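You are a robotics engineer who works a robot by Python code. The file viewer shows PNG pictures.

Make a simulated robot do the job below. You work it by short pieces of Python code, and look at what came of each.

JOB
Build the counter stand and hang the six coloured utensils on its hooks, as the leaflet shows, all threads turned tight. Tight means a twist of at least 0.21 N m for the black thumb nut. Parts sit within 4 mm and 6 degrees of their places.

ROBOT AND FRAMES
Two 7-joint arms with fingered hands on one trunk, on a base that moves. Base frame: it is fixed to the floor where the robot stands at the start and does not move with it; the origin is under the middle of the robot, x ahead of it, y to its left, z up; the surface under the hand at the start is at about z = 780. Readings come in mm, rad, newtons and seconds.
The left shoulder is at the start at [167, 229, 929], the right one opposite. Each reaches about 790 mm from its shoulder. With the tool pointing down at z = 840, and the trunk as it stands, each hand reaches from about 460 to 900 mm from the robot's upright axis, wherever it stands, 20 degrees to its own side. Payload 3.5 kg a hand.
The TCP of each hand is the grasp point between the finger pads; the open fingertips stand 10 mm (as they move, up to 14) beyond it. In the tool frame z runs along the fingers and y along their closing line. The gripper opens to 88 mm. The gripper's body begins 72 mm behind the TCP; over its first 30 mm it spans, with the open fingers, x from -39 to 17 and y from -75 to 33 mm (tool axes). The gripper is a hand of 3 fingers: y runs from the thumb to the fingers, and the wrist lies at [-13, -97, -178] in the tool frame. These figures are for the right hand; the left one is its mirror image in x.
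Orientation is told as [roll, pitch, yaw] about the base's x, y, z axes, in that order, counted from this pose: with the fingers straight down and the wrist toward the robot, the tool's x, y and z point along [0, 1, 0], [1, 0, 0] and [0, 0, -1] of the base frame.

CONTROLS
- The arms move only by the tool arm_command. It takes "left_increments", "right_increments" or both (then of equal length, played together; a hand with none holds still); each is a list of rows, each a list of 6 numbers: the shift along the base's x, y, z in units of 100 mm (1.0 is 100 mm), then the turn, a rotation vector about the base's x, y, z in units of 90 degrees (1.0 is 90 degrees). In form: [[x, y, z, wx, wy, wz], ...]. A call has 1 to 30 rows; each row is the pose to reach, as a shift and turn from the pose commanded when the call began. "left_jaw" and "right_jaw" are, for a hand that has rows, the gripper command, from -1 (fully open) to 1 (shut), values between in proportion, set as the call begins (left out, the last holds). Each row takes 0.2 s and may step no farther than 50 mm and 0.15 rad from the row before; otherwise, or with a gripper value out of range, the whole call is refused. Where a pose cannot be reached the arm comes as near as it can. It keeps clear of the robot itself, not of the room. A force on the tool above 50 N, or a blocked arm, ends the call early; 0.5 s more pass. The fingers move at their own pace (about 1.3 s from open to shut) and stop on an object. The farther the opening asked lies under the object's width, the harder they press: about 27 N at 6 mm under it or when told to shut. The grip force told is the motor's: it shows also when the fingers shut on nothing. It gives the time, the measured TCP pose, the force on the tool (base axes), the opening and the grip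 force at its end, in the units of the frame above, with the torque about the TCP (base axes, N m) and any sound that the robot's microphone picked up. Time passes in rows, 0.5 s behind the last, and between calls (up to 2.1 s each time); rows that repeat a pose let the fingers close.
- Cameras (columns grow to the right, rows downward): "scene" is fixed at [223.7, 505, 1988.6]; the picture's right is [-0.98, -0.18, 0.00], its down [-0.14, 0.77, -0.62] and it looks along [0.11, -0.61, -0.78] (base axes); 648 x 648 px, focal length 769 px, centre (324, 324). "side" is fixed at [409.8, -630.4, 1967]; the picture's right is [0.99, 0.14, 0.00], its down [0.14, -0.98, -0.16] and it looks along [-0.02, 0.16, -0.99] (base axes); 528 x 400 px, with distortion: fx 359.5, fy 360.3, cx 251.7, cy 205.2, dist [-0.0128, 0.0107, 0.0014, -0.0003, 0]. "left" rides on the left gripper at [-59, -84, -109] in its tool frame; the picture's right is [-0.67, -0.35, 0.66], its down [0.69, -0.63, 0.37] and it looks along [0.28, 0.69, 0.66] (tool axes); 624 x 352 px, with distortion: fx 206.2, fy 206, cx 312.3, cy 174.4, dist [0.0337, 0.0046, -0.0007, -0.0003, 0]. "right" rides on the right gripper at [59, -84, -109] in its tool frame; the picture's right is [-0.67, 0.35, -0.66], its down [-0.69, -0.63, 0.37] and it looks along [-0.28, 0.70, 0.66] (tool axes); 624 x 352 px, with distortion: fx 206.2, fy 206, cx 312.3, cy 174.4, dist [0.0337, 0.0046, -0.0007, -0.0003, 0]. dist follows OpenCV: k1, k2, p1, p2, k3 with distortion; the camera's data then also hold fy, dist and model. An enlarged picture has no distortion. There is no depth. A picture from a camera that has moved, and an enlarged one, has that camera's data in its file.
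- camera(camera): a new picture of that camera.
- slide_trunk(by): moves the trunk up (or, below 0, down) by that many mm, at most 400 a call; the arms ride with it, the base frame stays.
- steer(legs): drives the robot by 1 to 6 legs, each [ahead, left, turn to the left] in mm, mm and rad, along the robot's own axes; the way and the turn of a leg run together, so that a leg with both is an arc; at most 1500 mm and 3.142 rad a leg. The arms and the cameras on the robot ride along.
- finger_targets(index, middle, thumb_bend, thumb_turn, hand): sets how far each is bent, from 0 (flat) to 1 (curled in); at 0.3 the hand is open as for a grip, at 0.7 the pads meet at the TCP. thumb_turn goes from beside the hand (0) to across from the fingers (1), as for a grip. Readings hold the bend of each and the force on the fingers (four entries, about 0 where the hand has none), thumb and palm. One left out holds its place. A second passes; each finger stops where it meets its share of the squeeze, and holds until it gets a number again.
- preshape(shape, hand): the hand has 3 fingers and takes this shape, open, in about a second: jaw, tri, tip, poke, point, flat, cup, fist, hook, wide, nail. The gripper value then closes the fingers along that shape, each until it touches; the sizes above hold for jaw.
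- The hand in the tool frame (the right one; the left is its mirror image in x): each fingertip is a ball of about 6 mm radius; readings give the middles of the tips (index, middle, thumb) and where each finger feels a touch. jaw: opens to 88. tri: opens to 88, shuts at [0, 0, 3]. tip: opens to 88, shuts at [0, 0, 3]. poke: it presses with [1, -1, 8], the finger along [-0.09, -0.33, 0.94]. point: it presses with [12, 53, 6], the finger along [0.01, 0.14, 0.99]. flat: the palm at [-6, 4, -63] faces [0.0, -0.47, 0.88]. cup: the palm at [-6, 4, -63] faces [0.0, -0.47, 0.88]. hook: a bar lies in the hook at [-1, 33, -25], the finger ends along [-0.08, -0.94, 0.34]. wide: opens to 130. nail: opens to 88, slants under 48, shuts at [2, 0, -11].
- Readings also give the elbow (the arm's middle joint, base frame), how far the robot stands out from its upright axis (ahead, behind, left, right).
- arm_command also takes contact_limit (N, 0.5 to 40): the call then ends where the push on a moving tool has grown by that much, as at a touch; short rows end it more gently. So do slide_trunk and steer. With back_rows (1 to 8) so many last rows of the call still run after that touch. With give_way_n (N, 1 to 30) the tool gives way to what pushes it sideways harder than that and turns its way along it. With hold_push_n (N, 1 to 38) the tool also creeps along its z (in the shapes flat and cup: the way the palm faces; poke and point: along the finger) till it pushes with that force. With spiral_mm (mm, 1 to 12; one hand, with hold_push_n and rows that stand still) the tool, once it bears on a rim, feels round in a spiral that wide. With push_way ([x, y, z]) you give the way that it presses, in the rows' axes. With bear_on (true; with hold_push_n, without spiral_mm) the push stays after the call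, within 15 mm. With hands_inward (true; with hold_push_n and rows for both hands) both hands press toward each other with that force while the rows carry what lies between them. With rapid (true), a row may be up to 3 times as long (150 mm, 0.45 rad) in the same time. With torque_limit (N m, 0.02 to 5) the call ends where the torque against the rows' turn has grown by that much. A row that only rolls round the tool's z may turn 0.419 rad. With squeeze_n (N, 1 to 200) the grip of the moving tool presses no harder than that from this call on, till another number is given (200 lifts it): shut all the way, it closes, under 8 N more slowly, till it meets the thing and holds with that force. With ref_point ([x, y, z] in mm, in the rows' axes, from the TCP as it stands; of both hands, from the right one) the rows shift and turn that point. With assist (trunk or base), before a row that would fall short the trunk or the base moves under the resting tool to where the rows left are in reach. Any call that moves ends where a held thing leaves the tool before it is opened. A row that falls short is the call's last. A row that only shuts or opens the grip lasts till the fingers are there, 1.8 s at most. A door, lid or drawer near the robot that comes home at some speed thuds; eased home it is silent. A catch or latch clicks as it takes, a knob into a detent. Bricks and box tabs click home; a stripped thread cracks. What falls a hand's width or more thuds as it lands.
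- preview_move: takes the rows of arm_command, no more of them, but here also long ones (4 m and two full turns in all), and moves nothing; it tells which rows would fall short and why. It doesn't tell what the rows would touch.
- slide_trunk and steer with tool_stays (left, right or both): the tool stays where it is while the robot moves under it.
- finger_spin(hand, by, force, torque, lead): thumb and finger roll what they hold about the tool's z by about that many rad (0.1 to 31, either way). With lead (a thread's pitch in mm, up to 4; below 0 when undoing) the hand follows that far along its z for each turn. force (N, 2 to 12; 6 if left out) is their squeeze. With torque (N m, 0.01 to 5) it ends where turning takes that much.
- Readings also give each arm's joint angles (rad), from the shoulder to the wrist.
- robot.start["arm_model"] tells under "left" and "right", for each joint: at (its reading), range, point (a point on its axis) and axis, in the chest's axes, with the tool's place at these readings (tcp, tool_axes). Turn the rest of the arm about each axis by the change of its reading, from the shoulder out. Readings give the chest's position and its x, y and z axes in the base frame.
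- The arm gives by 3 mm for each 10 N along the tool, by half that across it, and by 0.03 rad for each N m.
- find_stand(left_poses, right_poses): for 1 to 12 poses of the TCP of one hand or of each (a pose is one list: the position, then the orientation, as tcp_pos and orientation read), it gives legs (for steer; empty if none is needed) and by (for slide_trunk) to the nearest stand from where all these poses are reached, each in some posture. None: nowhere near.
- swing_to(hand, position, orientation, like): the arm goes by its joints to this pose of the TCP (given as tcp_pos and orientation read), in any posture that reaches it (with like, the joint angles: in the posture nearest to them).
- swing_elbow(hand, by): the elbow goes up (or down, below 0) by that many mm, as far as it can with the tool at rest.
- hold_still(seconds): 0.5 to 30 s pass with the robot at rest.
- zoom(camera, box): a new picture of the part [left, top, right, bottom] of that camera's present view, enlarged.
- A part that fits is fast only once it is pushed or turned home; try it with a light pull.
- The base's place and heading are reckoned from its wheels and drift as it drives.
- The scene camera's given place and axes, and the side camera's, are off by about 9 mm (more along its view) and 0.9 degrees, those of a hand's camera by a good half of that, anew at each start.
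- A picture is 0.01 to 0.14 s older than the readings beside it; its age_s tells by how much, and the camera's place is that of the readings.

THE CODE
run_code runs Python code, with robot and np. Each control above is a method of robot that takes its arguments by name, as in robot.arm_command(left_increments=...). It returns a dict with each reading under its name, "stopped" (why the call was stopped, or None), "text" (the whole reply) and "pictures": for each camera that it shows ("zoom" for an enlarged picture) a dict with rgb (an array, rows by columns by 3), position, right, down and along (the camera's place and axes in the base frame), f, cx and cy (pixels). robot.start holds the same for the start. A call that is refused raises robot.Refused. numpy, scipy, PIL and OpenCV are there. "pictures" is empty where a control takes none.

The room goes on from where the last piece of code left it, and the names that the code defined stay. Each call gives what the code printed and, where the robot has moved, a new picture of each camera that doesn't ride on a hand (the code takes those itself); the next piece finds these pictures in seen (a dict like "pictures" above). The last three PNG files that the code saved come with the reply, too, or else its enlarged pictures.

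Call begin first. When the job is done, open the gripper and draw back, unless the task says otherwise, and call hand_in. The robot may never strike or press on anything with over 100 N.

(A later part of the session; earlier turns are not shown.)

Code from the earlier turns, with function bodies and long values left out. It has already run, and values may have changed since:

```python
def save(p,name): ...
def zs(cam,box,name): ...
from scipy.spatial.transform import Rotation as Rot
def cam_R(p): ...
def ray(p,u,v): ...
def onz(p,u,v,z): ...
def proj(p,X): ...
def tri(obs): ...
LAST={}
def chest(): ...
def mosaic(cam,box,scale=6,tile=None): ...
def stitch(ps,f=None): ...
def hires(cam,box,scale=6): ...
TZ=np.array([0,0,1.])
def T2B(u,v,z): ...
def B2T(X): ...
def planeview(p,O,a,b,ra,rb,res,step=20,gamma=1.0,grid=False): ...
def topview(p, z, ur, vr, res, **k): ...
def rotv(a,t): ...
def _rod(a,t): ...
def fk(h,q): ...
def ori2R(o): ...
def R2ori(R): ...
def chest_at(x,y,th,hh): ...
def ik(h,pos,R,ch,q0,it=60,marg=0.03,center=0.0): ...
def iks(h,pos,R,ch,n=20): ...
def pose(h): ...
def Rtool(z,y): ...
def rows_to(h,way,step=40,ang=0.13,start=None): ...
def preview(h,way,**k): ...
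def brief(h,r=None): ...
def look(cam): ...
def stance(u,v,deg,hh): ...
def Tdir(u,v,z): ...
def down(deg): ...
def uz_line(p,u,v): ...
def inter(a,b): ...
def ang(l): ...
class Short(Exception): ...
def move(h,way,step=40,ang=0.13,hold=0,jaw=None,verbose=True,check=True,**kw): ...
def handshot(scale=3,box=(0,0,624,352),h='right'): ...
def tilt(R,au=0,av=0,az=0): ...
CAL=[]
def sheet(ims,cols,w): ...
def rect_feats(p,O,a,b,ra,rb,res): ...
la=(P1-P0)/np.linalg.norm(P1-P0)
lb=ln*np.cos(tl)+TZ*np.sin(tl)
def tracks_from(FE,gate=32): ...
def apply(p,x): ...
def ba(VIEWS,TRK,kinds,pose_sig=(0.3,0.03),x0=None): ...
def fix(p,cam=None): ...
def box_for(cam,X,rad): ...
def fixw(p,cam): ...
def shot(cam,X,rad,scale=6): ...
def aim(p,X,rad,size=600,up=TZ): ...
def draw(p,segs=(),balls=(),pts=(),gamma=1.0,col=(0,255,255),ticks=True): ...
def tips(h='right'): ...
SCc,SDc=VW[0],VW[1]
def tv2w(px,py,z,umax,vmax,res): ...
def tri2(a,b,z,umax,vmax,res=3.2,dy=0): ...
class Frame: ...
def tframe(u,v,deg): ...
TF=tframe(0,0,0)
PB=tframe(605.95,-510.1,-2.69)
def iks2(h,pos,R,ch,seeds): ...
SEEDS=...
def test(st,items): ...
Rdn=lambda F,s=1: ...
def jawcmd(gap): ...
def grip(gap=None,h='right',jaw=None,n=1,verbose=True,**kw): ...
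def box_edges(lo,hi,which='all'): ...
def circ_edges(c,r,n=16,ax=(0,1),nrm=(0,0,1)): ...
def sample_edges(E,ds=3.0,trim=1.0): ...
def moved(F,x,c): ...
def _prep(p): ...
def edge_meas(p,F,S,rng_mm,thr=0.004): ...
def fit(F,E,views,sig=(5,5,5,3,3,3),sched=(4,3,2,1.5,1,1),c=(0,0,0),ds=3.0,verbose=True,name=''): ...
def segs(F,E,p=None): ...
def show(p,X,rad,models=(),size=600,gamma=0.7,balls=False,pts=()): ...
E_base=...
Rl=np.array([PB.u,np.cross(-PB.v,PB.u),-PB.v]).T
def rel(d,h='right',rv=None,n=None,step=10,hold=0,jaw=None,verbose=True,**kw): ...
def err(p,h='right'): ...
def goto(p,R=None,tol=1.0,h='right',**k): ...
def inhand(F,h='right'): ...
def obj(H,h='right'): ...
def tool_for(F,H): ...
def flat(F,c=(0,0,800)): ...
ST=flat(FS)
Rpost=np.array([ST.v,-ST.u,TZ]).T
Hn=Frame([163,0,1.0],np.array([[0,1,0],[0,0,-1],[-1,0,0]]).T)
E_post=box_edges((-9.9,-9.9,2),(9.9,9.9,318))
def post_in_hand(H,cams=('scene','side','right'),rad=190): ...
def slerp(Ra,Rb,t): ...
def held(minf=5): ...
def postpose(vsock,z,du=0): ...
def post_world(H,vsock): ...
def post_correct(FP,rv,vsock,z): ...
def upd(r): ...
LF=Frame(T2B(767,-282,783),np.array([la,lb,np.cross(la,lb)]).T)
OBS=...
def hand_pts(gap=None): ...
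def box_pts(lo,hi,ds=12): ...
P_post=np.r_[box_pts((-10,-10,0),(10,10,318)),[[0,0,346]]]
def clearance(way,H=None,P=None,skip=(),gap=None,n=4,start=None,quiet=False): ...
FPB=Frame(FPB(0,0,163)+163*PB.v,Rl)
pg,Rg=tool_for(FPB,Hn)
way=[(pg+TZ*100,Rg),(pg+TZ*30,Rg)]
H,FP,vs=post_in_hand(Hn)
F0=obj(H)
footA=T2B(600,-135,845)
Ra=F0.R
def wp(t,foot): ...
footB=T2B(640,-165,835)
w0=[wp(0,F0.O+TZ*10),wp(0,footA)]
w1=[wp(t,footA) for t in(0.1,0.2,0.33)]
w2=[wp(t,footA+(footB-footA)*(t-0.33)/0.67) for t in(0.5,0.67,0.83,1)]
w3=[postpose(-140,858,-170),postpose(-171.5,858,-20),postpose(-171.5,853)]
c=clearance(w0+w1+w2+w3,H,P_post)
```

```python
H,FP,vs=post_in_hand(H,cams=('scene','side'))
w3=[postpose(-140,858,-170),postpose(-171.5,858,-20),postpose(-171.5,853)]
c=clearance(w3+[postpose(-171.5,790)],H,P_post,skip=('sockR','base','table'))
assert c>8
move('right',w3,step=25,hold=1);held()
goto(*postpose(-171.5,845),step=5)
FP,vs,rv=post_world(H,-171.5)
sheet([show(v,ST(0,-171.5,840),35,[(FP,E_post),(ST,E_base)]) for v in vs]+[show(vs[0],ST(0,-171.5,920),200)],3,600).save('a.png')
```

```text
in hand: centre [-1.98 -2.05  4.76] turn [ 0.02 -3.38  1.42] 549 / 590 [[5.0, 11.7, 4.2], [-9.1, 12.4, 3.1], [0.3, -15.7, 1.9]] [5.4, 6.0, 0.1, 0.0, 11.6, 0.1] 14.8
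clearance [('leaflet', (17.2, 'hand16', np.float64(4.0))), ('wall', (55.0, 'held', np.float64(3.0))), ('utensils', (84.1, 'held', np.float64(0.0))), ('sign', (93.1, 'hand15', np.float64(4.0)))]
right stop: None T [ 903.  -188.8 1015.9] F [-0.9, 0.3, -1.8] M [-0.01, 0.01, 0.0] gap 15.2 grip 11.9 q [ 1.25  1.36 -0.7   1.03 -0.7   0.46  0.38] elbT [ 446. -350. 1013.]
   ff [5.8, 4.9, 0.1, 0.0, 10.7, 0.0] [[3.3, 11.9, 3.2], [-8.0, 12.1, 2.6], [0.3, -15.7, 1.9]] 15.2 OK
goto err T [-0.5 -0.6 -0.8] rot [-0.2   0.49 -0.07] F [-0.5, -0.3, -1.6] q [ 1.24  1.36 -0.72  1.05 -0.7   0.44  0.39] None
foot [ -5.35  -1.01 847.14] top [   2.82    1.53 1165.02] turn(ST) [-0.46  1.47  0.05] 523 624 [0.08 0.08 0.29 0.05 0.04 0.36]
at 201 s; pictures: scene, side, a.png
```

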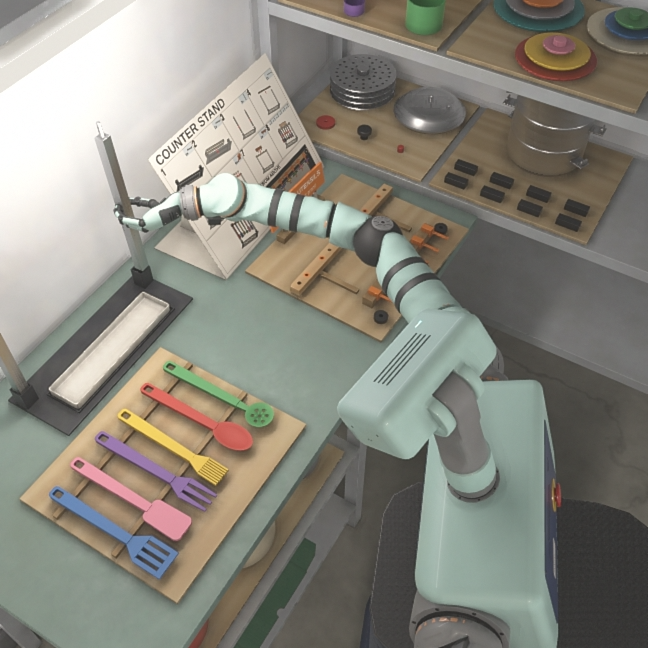

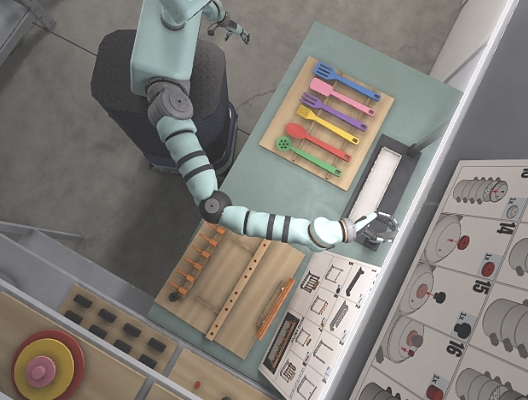

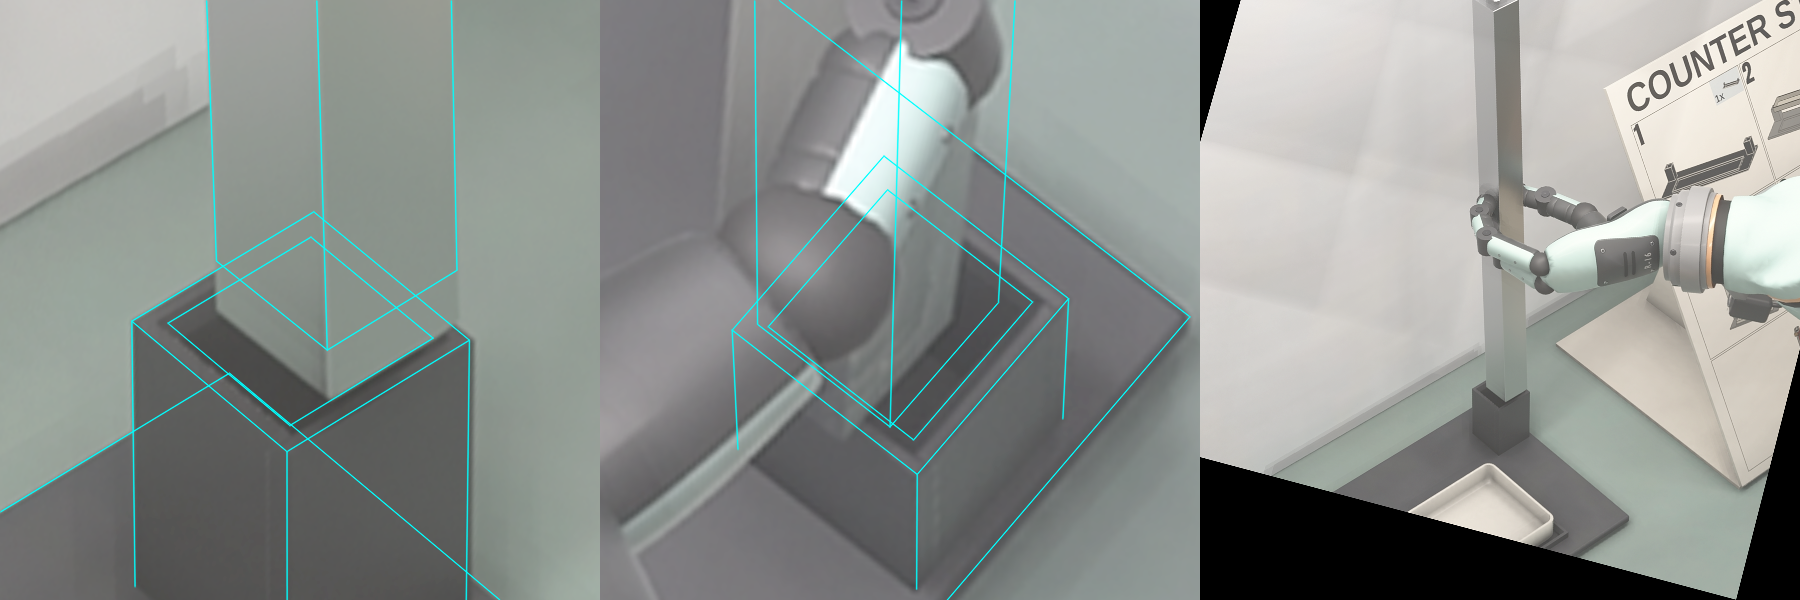

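```python
c=ST(0,-171.5,840);qa=aim(vs[0],c,35);qb=aim(vs[1],c,35)
X,e=tri([(qa,459,325),(qb,246,440)]);print(ST.inv(X)-[0,-171.5,0],e)
p,R=pose('right');vr=shot('right',p+R[:,0]*30,85,4)
foot=X+ST.u*9.9+ST.v*9.9-TZ*2
mid=p+R@np.array([0,-2,4.]);ez=(mid-foot)/np.linalg.norm(mid-foot);ex=ST.v-ez*(ez@ST.v);ex/=np.linalg.norm(ex)
F0=Frame(foot,np.array([ex,np.cross(ez,ex),ez]).T)
FP=fit(F0,E_post,vs+[vr],c=(0,0,163),sig=(3,3,3,2,2,2),sched=(3,2,1.5,1,1))
print('foot',(ST.inv(FP.O)-[0,-171.5,0]).round(2),'top',(ST.inv(FP(0,0,318))-[0,-171.5,0]).round(2),inhand(FP)(0,0,163))
sheet([show(v,c,35,[(FP,E_post)]) for v in vs]+[show(vr,p+R[:,0]*20,70,[(FP,E_post)],balls=True),show(vs[0],FP(0,0,318),35,[(FP,E_post)]),show(vs[1],p,60,[(FP,E_post)],balls=True),show(vs[0],p,40,[(FP,E_post)],balls=True)],3,600).save('a.png')
```

```text
[-19.07  -7.49 845.83] [0.4, 0.4]
 fit x [-0.24 -1.36 -1.27  0.14  0.33 -0.01] sd [0.06 0.06 0.27 0.04 0.03 0.3 ] inliers 742 / 836 [351, 264, 221]
foot [ -8.28   1.24 842.49] top [   7.87   -2.78 1160.06] [-0.05 -2.24  5.36]
at 201 s; pictures: a.png
```

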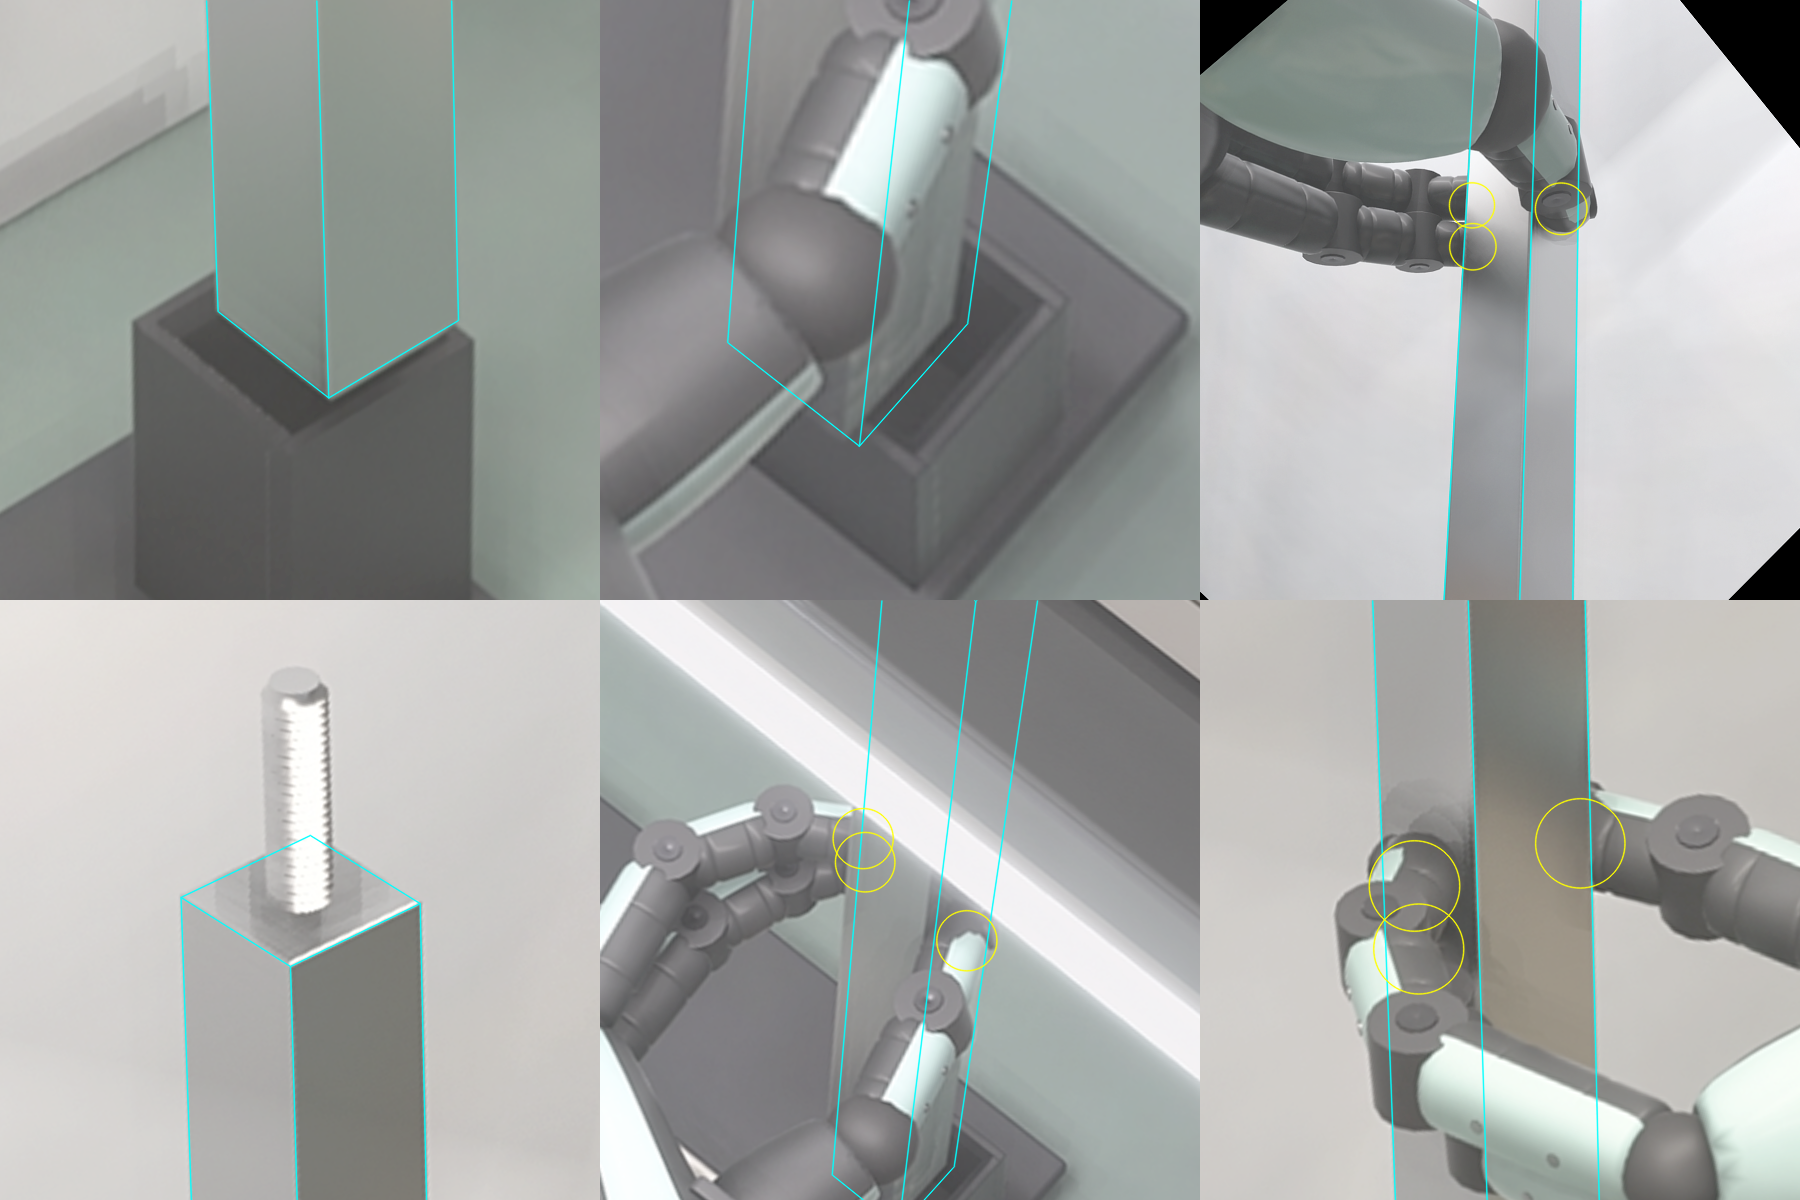

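```python
def post_world(F0,vsock):
    p,R=pose('right');c=F0(0,0,165)
    vs=[shot(cm,c,200) for cm in('scene','side')]+[shot('right',p+R[:,0]*30,85,4)]
    FP=fit(F0,E_post,vs,c=(0,0,163),sig=(3,3,3,2,2,2),sched=(5,4,3,2,1.5,1,1),verbose=False)
    rv=Rot.from_matrix(FP.R@Rpost.T).as_rotvec(degrees=True)
    print('foot',(ST.inv(FP.O)-[0,vsock,0]).round(2),'top',(ST.inv(FP(0,0,318))-[0,vsock,0]).round(2),'turn(ST)',(ST.R.T@rv).round(2),FP.n,FP.ntot,FP.sd.round(2))
    return FP,vs,rv
rv=Rot.from_matrix(FP.R@Rpost.T).as_rotvec(degrees=True)
FP=Frame(FP.O+ST.v*0.6-ST.u*0.5,FP.R)
post_correct(FP,rv,-171.5,840)
FP,vs,rv=post_world(Frame(ST(0,-171.5,840),Rpost),-171.5);held()
sheet([show(v,c,35,[(FP,E_post)]) for v in vs[:2]]+[show(vs[0],c,35)],3,600).save('a.png')
```

```text
right stop: None T [ 903.2 -187.9 1002.5] F [0.2, 0.4, -2.1] M [0.01, -0.01, 0.0] gap 15.2 grip 12.1 q [ 1.18  1.33 -0.63  1.05 -0.68  0.42  0.29] elbT [ 443. -351.  996.]
foot [  1.93  -0.45 840.24] top [  -0.46   -0.52 1158.23] turn(ST) [ 0.01 -0.43  0.22] 683 850 [0.06 0.06 0.25 0.04 0.03 0.32]
   ff [5.8, 4.9, 0.0, 0.0, 10.7, 0.0] [[3.3, 11.9, 3.2], [-8.0, 12.1, 2.6], [0.3, -15.7, 1.9]] 15.2 OK
at 202 s; pictures: scene, side, a.png
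```

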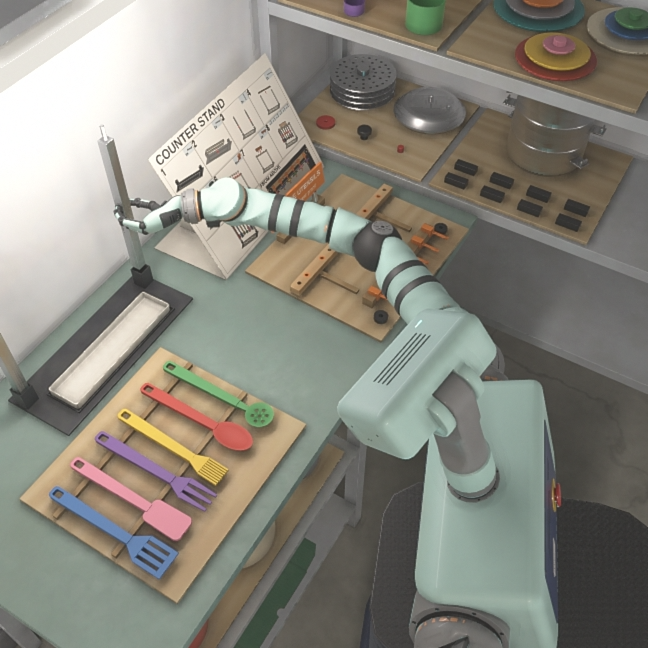

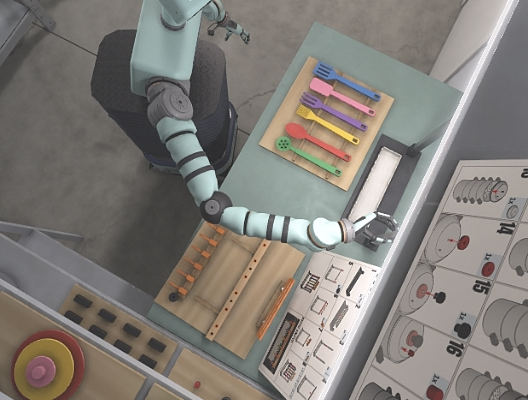

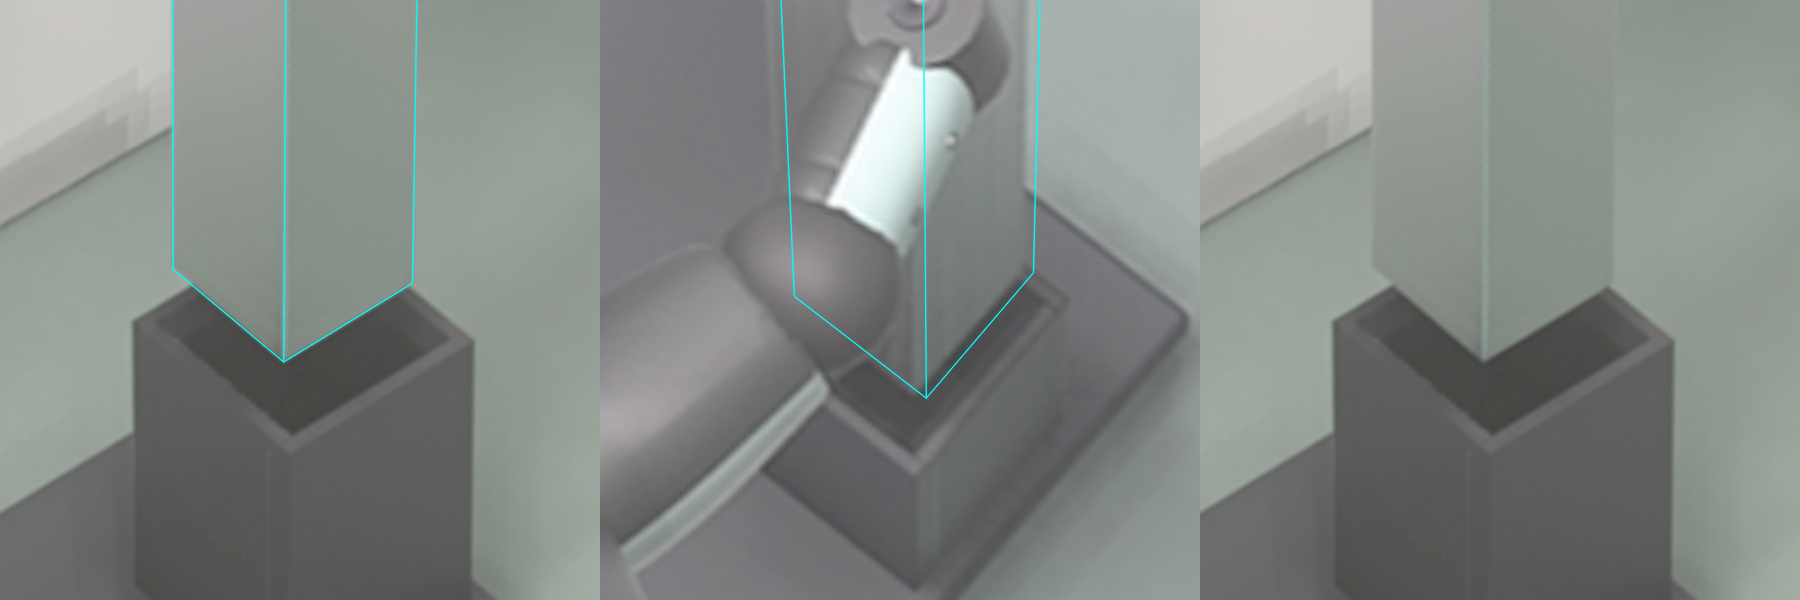

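```python
H=inhand(FP)
rel(-ST.u*1.0,hold=1,verbose=False)
rel(-TZ*54,step=2.5,contact_limit=4);held()
print(ST.inv(obj(H).O))
FP,vs,rv=post_world(obj(H),-171.5)
sheet([show(vs[0],c,45,[(FP,E_post)]),show(vs[0],FP(0,0,318),45,[(FP,E_post)])],2,600).save('a.png')
```

```text
right stop: stopped in row 5 (right hand): the force on the tool changed by as much as was asked; the commanded pose now lies on the row's line, as far along as the tool got T [ 900.4 -189.   998.5] F [-0.6, 0.7, -0.3] M [0.0, -0.04, -0.03] gap 14.6 grip 12.4 q [ 1.16  1.33 -0.62  1.06 -0.67  0.41  0.28] elbT [ 445. -355.  993.]
   ff [5.6, 5.7, 0.0, 0.0, 11.4, 0.0] [[5.0, 13.2, 2.7], [-8.0, 12.1, 2.6], [0.1, -15.8, 3.1]] 14.6 CHECK
[  -0.89 -172.98  836.24]
foot [  2.85   4.4  835.27] top [  -5.4    -2.53 1153.08] turn(ST) [ 1.25 -1.49 -0.12] 676 858 [0.06 0.06 0.27 0.04 0.03 0.31]
at 204 s; pictures: scene, side, a.png
```

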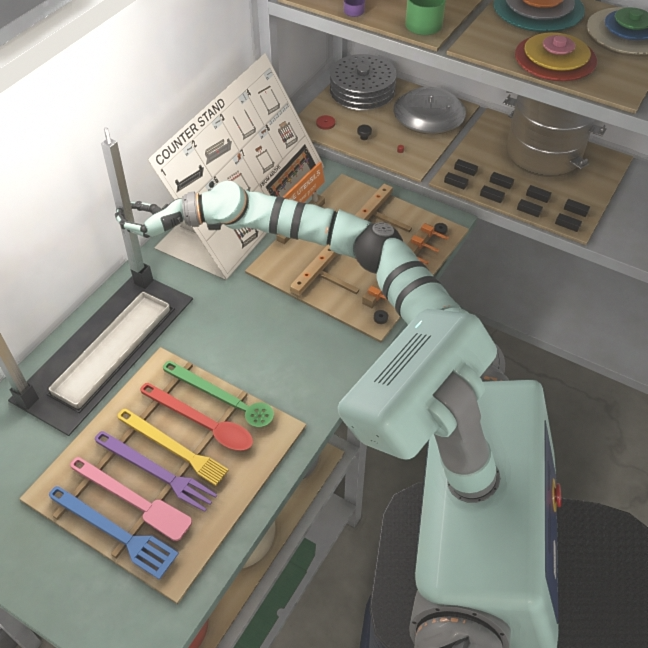

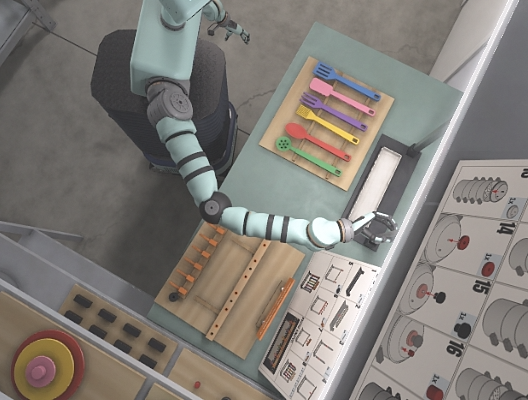

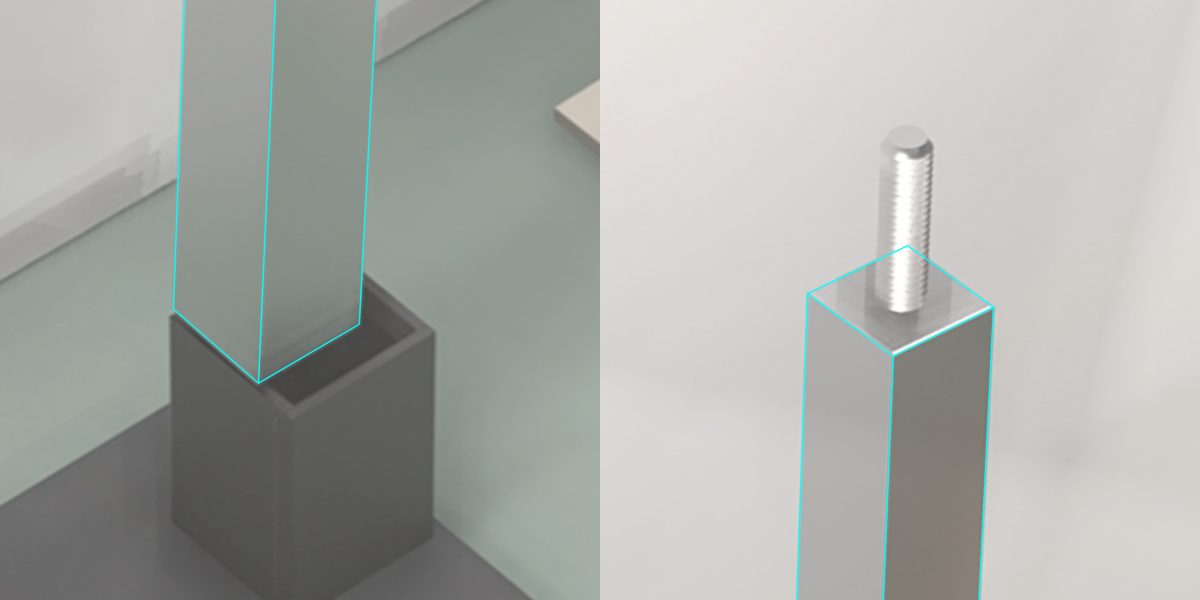

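```python
H=inhand(FP);rel(TZ*3.5,hold=0,verbose=False);FP=obj(H)
for it in range(4):
    rv=Rot.from_matrix(FP.R@Rpost.T).as_rotvec(degrees=True)
    post_correct(FP,rv,-171.5,838.5)
    FP,vs,rv=post_world(Frame(ST(0,-171.5,838.5),Rpost),-171.5);held()
    e=(ST.inv(FP.O)-[0,-171.5,0])[:2]-[0.4,-0.4]
    if np.abs(e).max()<1.6:
        H=inhand(FP);d=-(ST.u*e[0]+ST.v*e[1]);p,R=pose('right')
        move('right',[(p+d-TZ*1,None),(p+d-TZ*14,None)],step=2.5,contact_limit=4,check=False);print(ST.inv(obj(H).O));break
FP,vs,rv=post_world(obj(H),-171.5)
sheet([show(vs[0],c,45,[(FP,E_post)]),show(vs[1],c,45,[(FP,E_post)])],2,600).save('a.png')
```

```text
right stop: None T [ 901.6 -191.2 1001.7] F [0.4, 0.4, -1.1] M [0.01, 0.0, 0.0] gap 14.6 grip 12.3 q [ 1.2   1.35 -0.68  1.06 -0.7   0.43  0.33] elbT [ 444. -354. 1004.]
foot [ -2.54   0.57 837.35] top [   1.29   -4.44 1155.29] turn(ST) [ 0.9   0.69 -0.04] 677 856 [0.06 0.06 0.32 0.04 0.03 0.32]
   ff [6.0, 5.4, 0.1, 0.0, 11.3, 0.1] [[5.0, 13.2, 2.7], [-8.0, 12.1, 2.6], [0.9, -15.2, 3.1]] 14.6 OK
right stop: None T [ 902.2 -188.9 1002. ] F [-0.5, 0.2, -1.8] M [0.02, -0.01, 0.01] gap 14.6 grip 11.9 q [ 1.22  1.35 -0.69  1.06 -0.71  0.43  0.33] elbT [ 445. -353. 1004.]
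foot [ -0.01  -0.79 839.03] top [   0.95    0.46 1157.03] turn(ST) [-0.22  0.17 -0.26] 715 850 [0.06 0.06 0.25 0.04 0.03 0.3 ]
   ff [5.8, 5.5, 0.0, 0.0, 11.3, 0.0] [[5.0, 13.2, 2.7], [-8.0, 12.1, 2.6], [0.9, -15.2, 3.1]] 14.6 OK
right stop: None T [ 903.2 -187.3  987.5] F [-0.2, -0.3, -2.4] M [-0.04, -0.02, 0.0] gap 15.2 grip 12.6 q [ 1.18  1.33 -0.66  1.05 -0.7   0.42  0.29] elbT [ 443. -351.  999.]
[   0.99 -170.65  824.53]
foot [  0.87  -1.07 825.33] top [   1.51    2.98 1143.3 ] turn(ST) [-0.73  0.12  0.2 ] 744 863 [0.06 0.06 0.26 0.04 0.03 0.31]
at 208 s; pictures: scene, side, a.png
```

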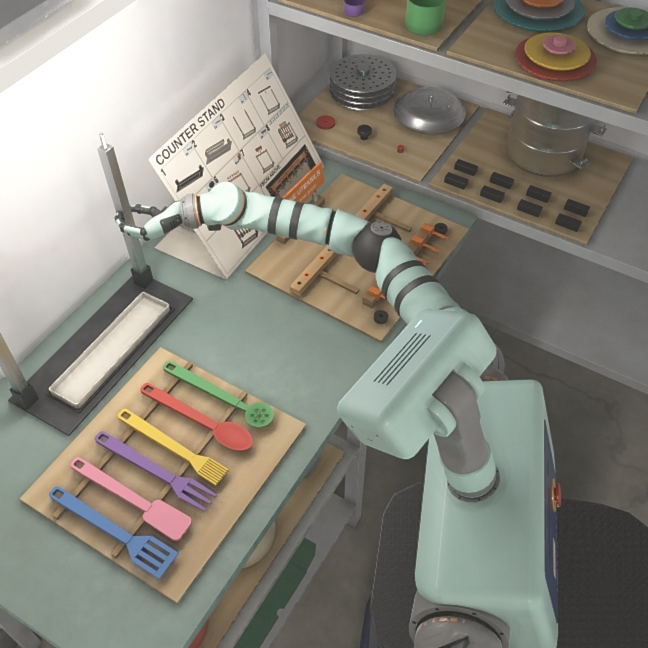

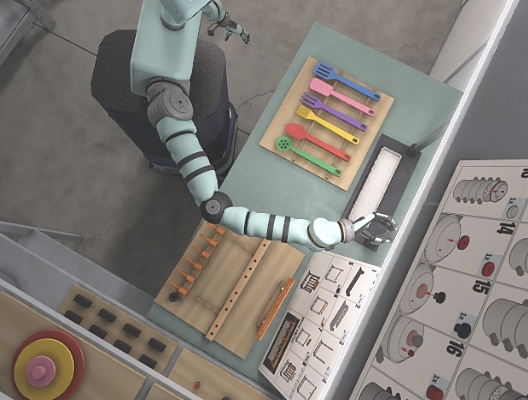

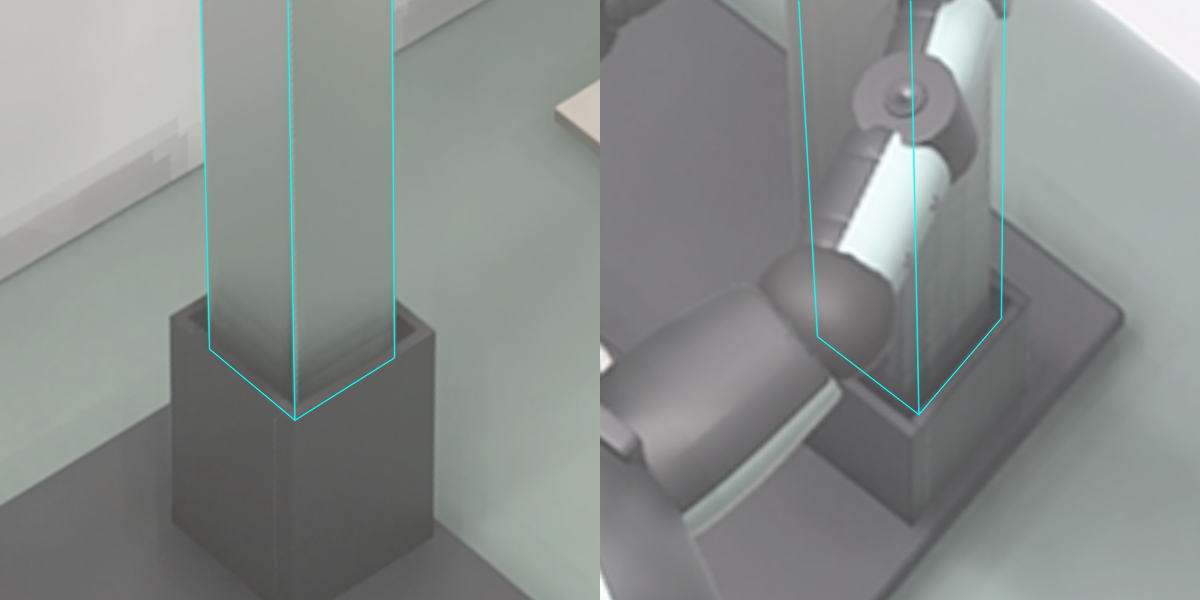

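```python
H=inhand(FP)
rel(-ST.v*1.7-ST.u*0.5-TZ*2,verbose=False)
rel(-TZ*38,step=2.5,contact_limit=4);held();z=ST.inv(obj(H).O);print(z)
if z[2]<793:
    grip(44,n=4);rel(-ST.u*70,step=15)
    move('right',[(T2B(740,-120,1060),None)],hold=1)
    vs=[shot(cm,ST(0,-171,960),200) for cm in('scene','side')]
    FPR=fit(Frame(ST(0,-171.5,790),Rpost),E_post,vs,c=(0,0,20),sig=(1,1,2,2,2,2),name='right post');print(ST.inv(FPR(0,0,0)),ST.inv(FPR(0,0,318)))
    sheet([show(v,ST(0,-171.5,960),190,[(FPR,E_post)]) for v in vs],2,600).save('a.png')
```

```text
right stop: stopped in row 16 (right hand): the force on the tool changed by as much as was asked; the commanded pose now lies on the row's line, as far along as the tool got T [ 901.7 -188.9  952.3] F [-0.8, 0.4, 1.2] M [0.02, -0.03, 0.02] gap 15.9 grip 12.6 q [ 1.09  1.27 -0.57  1.03 -0.67  0.42  0.18] elbT [ 444. -348.  972.]
   ff [6.2, 5.2, 0.0, 0.0, 11.7, 0.0] [[5.0, 13.2, 2.7], [-10.5, 12.0, 3.5], [-0.4, -14.3, 1.8]] 15.9 CHECK
[  -0.67 -173.87  790.12]
gap 43.2 grip 0.1 tips [[5.2, 28.1, 3.4], [-9.4, 27.8, 3.2], [-0.2, -29.5, 2.2]] ff [0.0, 0.0, 0.0, 0.0, 0.0, 0.0] F [0.1, 0.5, -0.3] None
right stop: None T [ 831.4 -189.9  952.4] F [0.4, 0.2, -0.1] M [0.03, 0.03, 0.01] gap 43.2 grip 0.0 q [ 0.75  1.47 -0.42  1.47 -0.53  0.16  0.31] elbT [ 392. -405.  986.]
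right stop: None T [ 740.1 -122.4 1058.2] F [0.2, -0.2, 0.3] M [-0.01, 0.0, 0.0] gap 43.2 grip 0.1 q [ 1.47  1.86 -1.13  1.98  0.21 -0.25  0.15] elbT [ 358. -421. 1106.]
right post fit x [-0.01  0.4   1.26  0.01 -0.03 -0.14] sd [0.11 0.13 0.28 0.05 0.04 0.33] inliers 589 / 651 [336, 315]
[  -0.41 -171.5   791.26] [  -0.34 -171.64 1109.26]
at 218 s; pictures: scene, side, a.png
```

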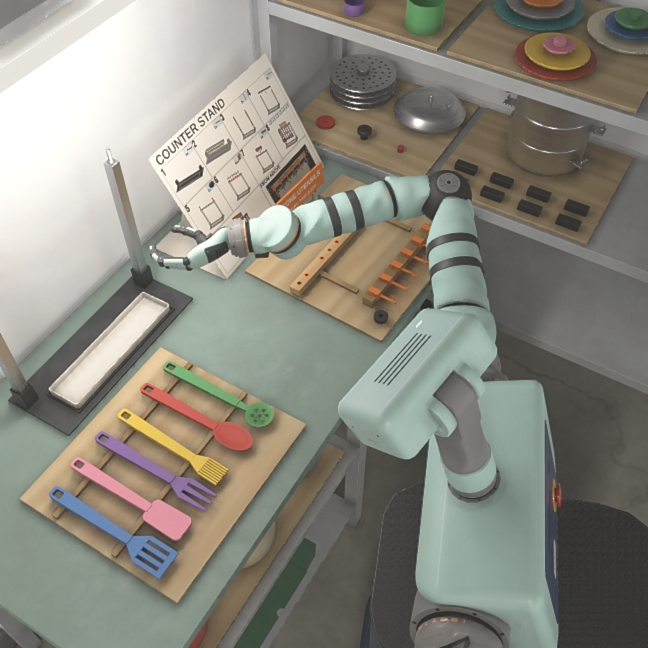

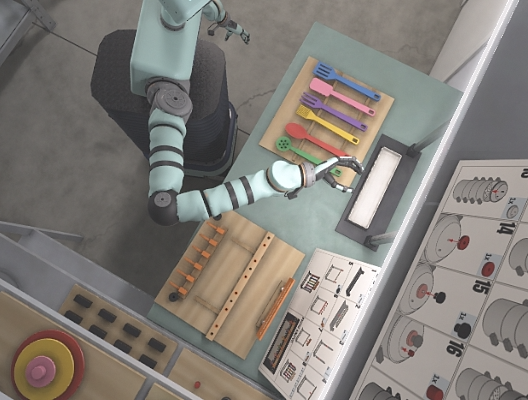

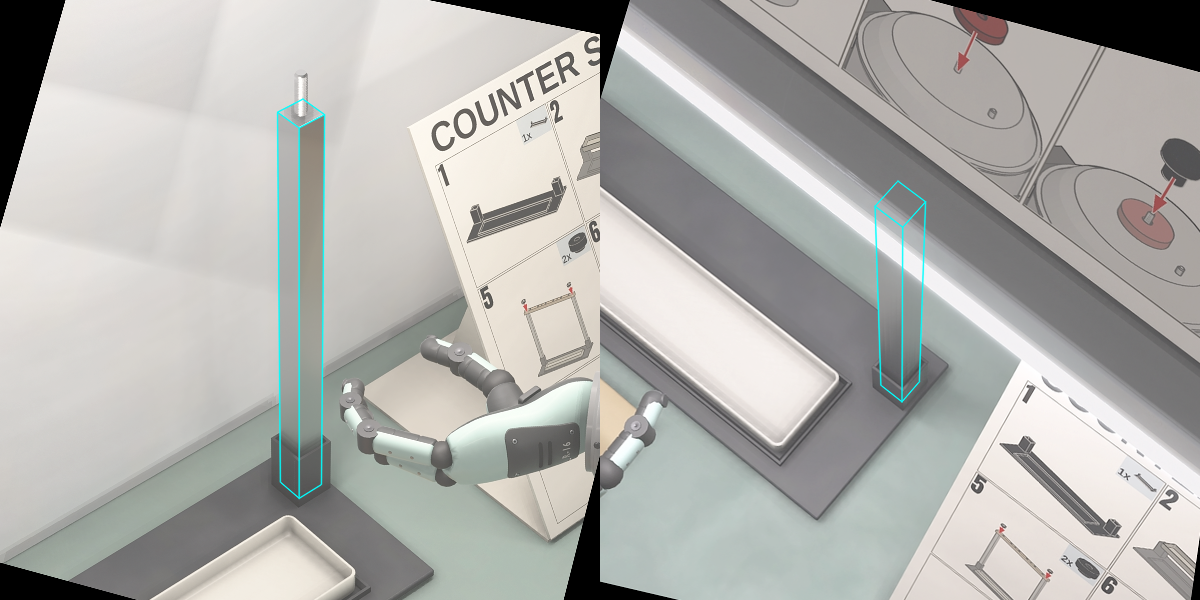

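```python
OBS['postR']=(ST,(-14,-186,780),(14,-157,1139));OBS.pop('sockR')
# nominal mount, averaged over the views
offs=[(q['tcp'][1].T@(q['position']-q['tcp'][0]),q['tcp'][1].T@cam_R(q)) for q in CAL]
MP=np.mean([o[0] for o in offs],0);MR=Rot.from_matrix([o[1] for o in offs]).mean().as_matrix();print(MP)
def tool_for_cam(C,target,roll):
    a=target-C;a/=np.linalg.norm(a);r=np.cross(a,TZ);r/=np.linalg.norm(r);Rc=np.array([r,np.cross(a,r),a]).T
    Rc=Rc@rotv([0,0,1],np.radians(roll))@rotv([0,1,0],np.radians(28))   # target falls left of the picture's middle
    R=Rc@MR.T;return C-R@MP,R
def q_now(): return np.array(LAST['right_joint angles'])
cands=[]
tgt=LF(170,170,0)
for C in [(560,-440,1080),(620,-220,1020),(640,-600,1060),(700,-440,1200),(560,-400,950)]:
    for roll in range(-180,180,30):
        p,R=tool_for_cam(T2B(*C),tgt,roll)
        cl=clearance([(p,R)],start=(p,R),quiet=True)
        if cl<50: continue
        o=iks2('right',p,R,chest(),SEEDS+[q_now()])
        if o and o[0][0]>0.15: cands.append((C,roll,p,R));print(C,roll,cl,round(o[0][0],2),o[0][1],B2T(o[0][2]).round())
```

```text
[  58.82  -83.75 -109.48]
(560, -440, 1080) -180 133.6 0.29 [ 1.73  2.28 -1.41  1.89  1.78 -0.7  -1.74] [ 237. -456. 1126.]
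(560, -440, 1080) -150 166.2 0.31 [ 1.75  2.25 -1.38  1.75  1.91 -0.66 -1.41] [ 245. -455. 1125.]
(560, -440, 1080) -120 186.6 0.31 [ 1.74  2.25 -1.38  1.62  2.01 -0.58 -1.08] [ 245. -455. 1125.]
(560, -440, 1080) -90 177.3 0.29 [ 1.71  2.27 -1.41  1.53  2.08 -0.47 -0.72] [ 239. -455. 1127.]
(560, -440, 1080) -60 153.7 0.25 [ 1.67  2.31 -1.49  1.51  2.06 -0.35 -0.26] [ 228. -456. 1129.]
(560, -440, 1080) -30 128.8 0.2 [ 1.43  2.36 -1.49  1.57  2.02 -0.15  0.29] [ 217. -447. 1152.]
(560, -440, 1080) 0 110.1 0.34 [-0.81  1.36  1.21  1.63  1.32 -0.68  1.37] [ 196. -491. 1040.]
(560, -440, 1080) 30 82.6 0.4 [-0.76  1.3   1.14  1.77  1.24 -0.84  2.04] [ 185. -493. 1021.]
(560, -440, 1080) 60 73.0 0.4 [-0.5   1.21  1.05  1.9   1.28 -1.15  2.6 ] [ 193. -488.  969.]
(560, -440, 1080) 120 76.4 0.19 [ 1.64  2.37 -1.55  2.05  1.44 -0.65 -2.48] [ 210. -456. 1132.]
(560, -440, 1080) 150 99.5 0.24 [ 1.69  2.32 -1.47  2.    1.63 -0.7  -2.1 ] [ 224. -456. 1128.]
(620, -220, 1020) -180 84.7 0.8 [ 1.17  1.31 -0.55  1.71  0.97 -2.05 -0.33] [ 444. -349.  995.]
(620, -220, 1020) -150 99.9 0.76 [ 1.12  1.37 -0.44  1.75  0.9  -1.99  0.09] [ 433. -365. 1003.]
(620, -220, 1020) -120 131.9 0.66 [ 1.2   1.62 -0.64  1.85  0.96 -1.92  0.73] [ 400. -397. 1059.]
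(620, -220, 1020) -90 160.6 0.56 [ 0.93  1.75 -0.44  1.95  0.97 -1.97  1.34] [ 368. -420. 1072.]
(620, -220, 1020) -60 137.6 0.52 [-0.16  1.95  0.46  1.99  1.07 -2.    2.11] [ 336. -424. 1115.]
(620, -220, 1020) -30 117.8 0.41 [ 0.37  1.37  0.2   2.1   0.85 -2.37  2.36] [ 348. -434.  953.]
(620, -220, 1020) 0 96.2 0.39 [ 0.48  0.93  0.28  2.13  0.47 -2.36  2.52] [ 352. -371.  839.]
(620, -220, 1020) 30 78.9 0.39 [ 1.59  1.76 -1.55  2.12  1.39 -2.36 -2.09] [ 380. -407. 1090.]
(620, -220, 1020) 60 70.6 0.48 [ 1.64  1.64 -1.6   2.03  1.42 -2.28 -1.59] [ 408. -384. 1081.]
(620, -220, 1020) 90 75.0 0.6 [ 1.61  1.54 -1.5   1.91  1.38 -2.17 -1.2 ] [ 429. -365. 1069.]
(620, -220, 1020) 120 76.1 0.7 [ 1.46  1.46 -1.2   1.81  1.29 -2.12 -0.89] [ 440. -355. 1046.]
(620, -220, 1020) 150 75.9 0.78 [ 1.36  1.4  -0.95  1.74  1.16 -2.05 -0.59] [ 444. -351. 1030.]
(640, -600, 1060) -180 100.3 0.54 [ 1.42  2.03 -1.48  0.91 -0.51  1.47 -0.98] [ 312. -438. 1116.]
(640, -600, 1060) -150 92.8 0.47 [ 1.34  1.82 -1.14  0.51 -0.76  1.75 -0.51] [ 364. -418. 1092.]
(640, -600, 1060) 150 63.2 0.7 [-0.45  1.63  0.82  0.98 -1.1   1.44 -1.24] [ 284. -468. 1051.]
(700, -440, 1200) 0 148.4 0.46 [ 2.    1.66 -1.26  0.49  1.92 -1.62  0.96] [ 400. -375. 1130.]
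(700, -440, 1200) 30 151.9 0.77 [ 1.17  1.8  -0.4   0.91  1.92 -1.84  1.82] [ 362. -417. 1099.]
(700, -440, 1200) 60 138.7 0.65 [ 1.11  1.92 -0.53  1.13 -2.17  1.85 -1.8 ] [ 338. -425. 1117.]
(700, -440, 1200) 90 134.4 0.37 [ 0.17  2.19  0.01  1.1  -1.56  1.6  -1.17] [ 330. -391. 1176.]
(700, -440, 1200) 120 142.4 0.52 [ 1.32  1.63 -0.34  1.1   2.21 -2.34 -2.36] [ 398. -394. 1081.]
(700, -440, 1200) 150 134.6 0.64 [ 1.8   1.57 -0.89  0.87  2.23 -2.15 -2.03] [ 417. -363. 1114.]
(560, -400, 950) -180 85.2 0.41 [ 1.12  2.15 -1.32  2.1  -0.1  -0.79  0.18] [ 286. -438. 1142.]
(560, -400, 950) -150 106.7 0.35 [ 1.42  2.22 -1.54  2.07 -0.23 -0.69  0.69] [ 258. -448. 1137.]
(560, -400, 950) -120 117.0 0.3 [-0.85  1.49  1.02  1.92 -0.07 -0.55  0.7 ] [ 227. -485. 1057.]
(560, -400, 950) -90 102.7 0.45 [-0.71  1.38  0.95  1.87 -0.14 -0.5   1.14] [ 210. -490. 1023.]
(560, -400, 950) -60 77.6 0.66 [-0.49  1.23  0.85  1.82 -0.07 -0.47  1.39] [ 200. -487.  966.]
(560, -400, 950) -30 51.8 0.71 [-0.3   1.05  0.8   1.8   0.07 -0.49  1.56] [ 197. -471.  904.]
(560, -400, 950) 150 58.6 0.43 [ 0.61  2.1  -0.93  2.09 -0.01 -0.92 -0.24] [ 313. -425. 1142.]
at 218 s; pictures: none, as the robot has not moved
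```

```python
def safe(way,H=None,P=None,minc=25,skip=(),**k):
    c=clearance(way,H,P,skip=skip,quiet=True)
    if c<minc: clearance(way,H,P,skip=skip);raise Short('clearance %.1f'%c)
    return move('right',way,**k)
seq=[((620,-220,1020),-180),((620,-220,1020),-110),((700,-440,1200),30),((560,-440,1080),30),((560,-440,1080),-60),((560,-440,1080),-150),((640,-600,1060),-180),((560,-400,950),-180),((560,-400,950),-90)]
for C,roll in seq:
    p,R=tool_for_cam(T2B(*C),tgt,roll)
    try:
        safe([(p,R)],hold=2);CAL.append(handshot(3,(0,0,400,352)))
    except Short as e: print('short',C,roll,str(e)[:200])
sheet([q['rgb'] for q in CAL[8:]],4,400).save('a.png')
```

```text
right stop: None T [ 764.1 -262.6 1012.6] F [0.2, -0.5, -0.4] M [0.0, 0.0, -0.01] gap 43.5 grip 0.1 q [ 1.7   1.52 -1.31  1.75  1.14 -1.87 -0.12] elbT [ 436. -354. 1083.]
right stop: None T [ 725.  -322.6 1054.1] F [0.0, -1.0, -0.5] M [0.03, -0.03, 0.0] gap 43.5 grip 0.0 q [ 1.58  1.76 -1.13  1.92  1.   -1.87  1.02] elbT [ 381. -404. 1102.]
right stop: None T [ 715.  -484.9 1055.9] F [0.7, -0.3, -0.6] M [-0.03, 0.03, 0.02] gap 43.5 grip 0.0 q [ 1.62  1.89 -1.02  0.98  2.01 -1.71  1.8 ] elbT [ 347. -424. 1120.]
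right stop: None T [ 652.2 -485.1  970.2] F [0.0, -0.5, 0.6] M [-0.01, 0.0, -0.01] gap 43.5 grip 0.0 q [ 1.65  2.44 -1.72  1.83  1.12 -0.39  2.24] elbT [ 188. -458. 1130.]
right stop: None T [ 693.2 -501.1 1060.5] F [-0.3, -0.9, 0.2] M [0.02, -0.01, -0.01] gap 43.5 grip 0.2 q [ 0.88  2.42 -1.16  1.52  0.67  0.23  1.21] elbT [ 241. -411. 1204.]
right stop: None T [ 704.6 -401.3 1071.9] F [0.6, 0.2, -0.4] M [0.0, 0.01, -0.03] gap 43.5 grip 0.1 q [ 0.72  2.5  -0.87  1.73 -0.02  0.25  0.47] elbT [ 240. -385. 1230.]
right stop: None T [ 708.1 -472.7 1026.3] F [-0.2, -0.4, -0.6] M [-0.02, -0.02, 0.0] gap 43.5 grip 0.1 q [ 1.25  2.04 -1.36  0.92 -0.45  1.48 -1.01] elbT [ 310. -438. 1122.]
right stop: None T [ 702.6 -354.9  966.8] F [-0.9, 0.4, 0.9] M [0.0, -0.01, 0.04] gap 43.5 grip 0.0 q [ 2.47  2.29 -2.41  2.08  0.12 -0.7  -0.5 ] elbT [ 258. -463. 1049.]
right stop: None T [ 691.3 -449.6 1006.4] F [0.7, -0.3, 0.7] M [-0.03, 0.0, 0.02] gap 43.5 grip 0.0 q [ 2.36  2.47 -2.16  1.92 -0.27 -0.44  1.21] elbT [ 206. -474. 1032.]
at 244 s; pictures: scene, side, a.png
```

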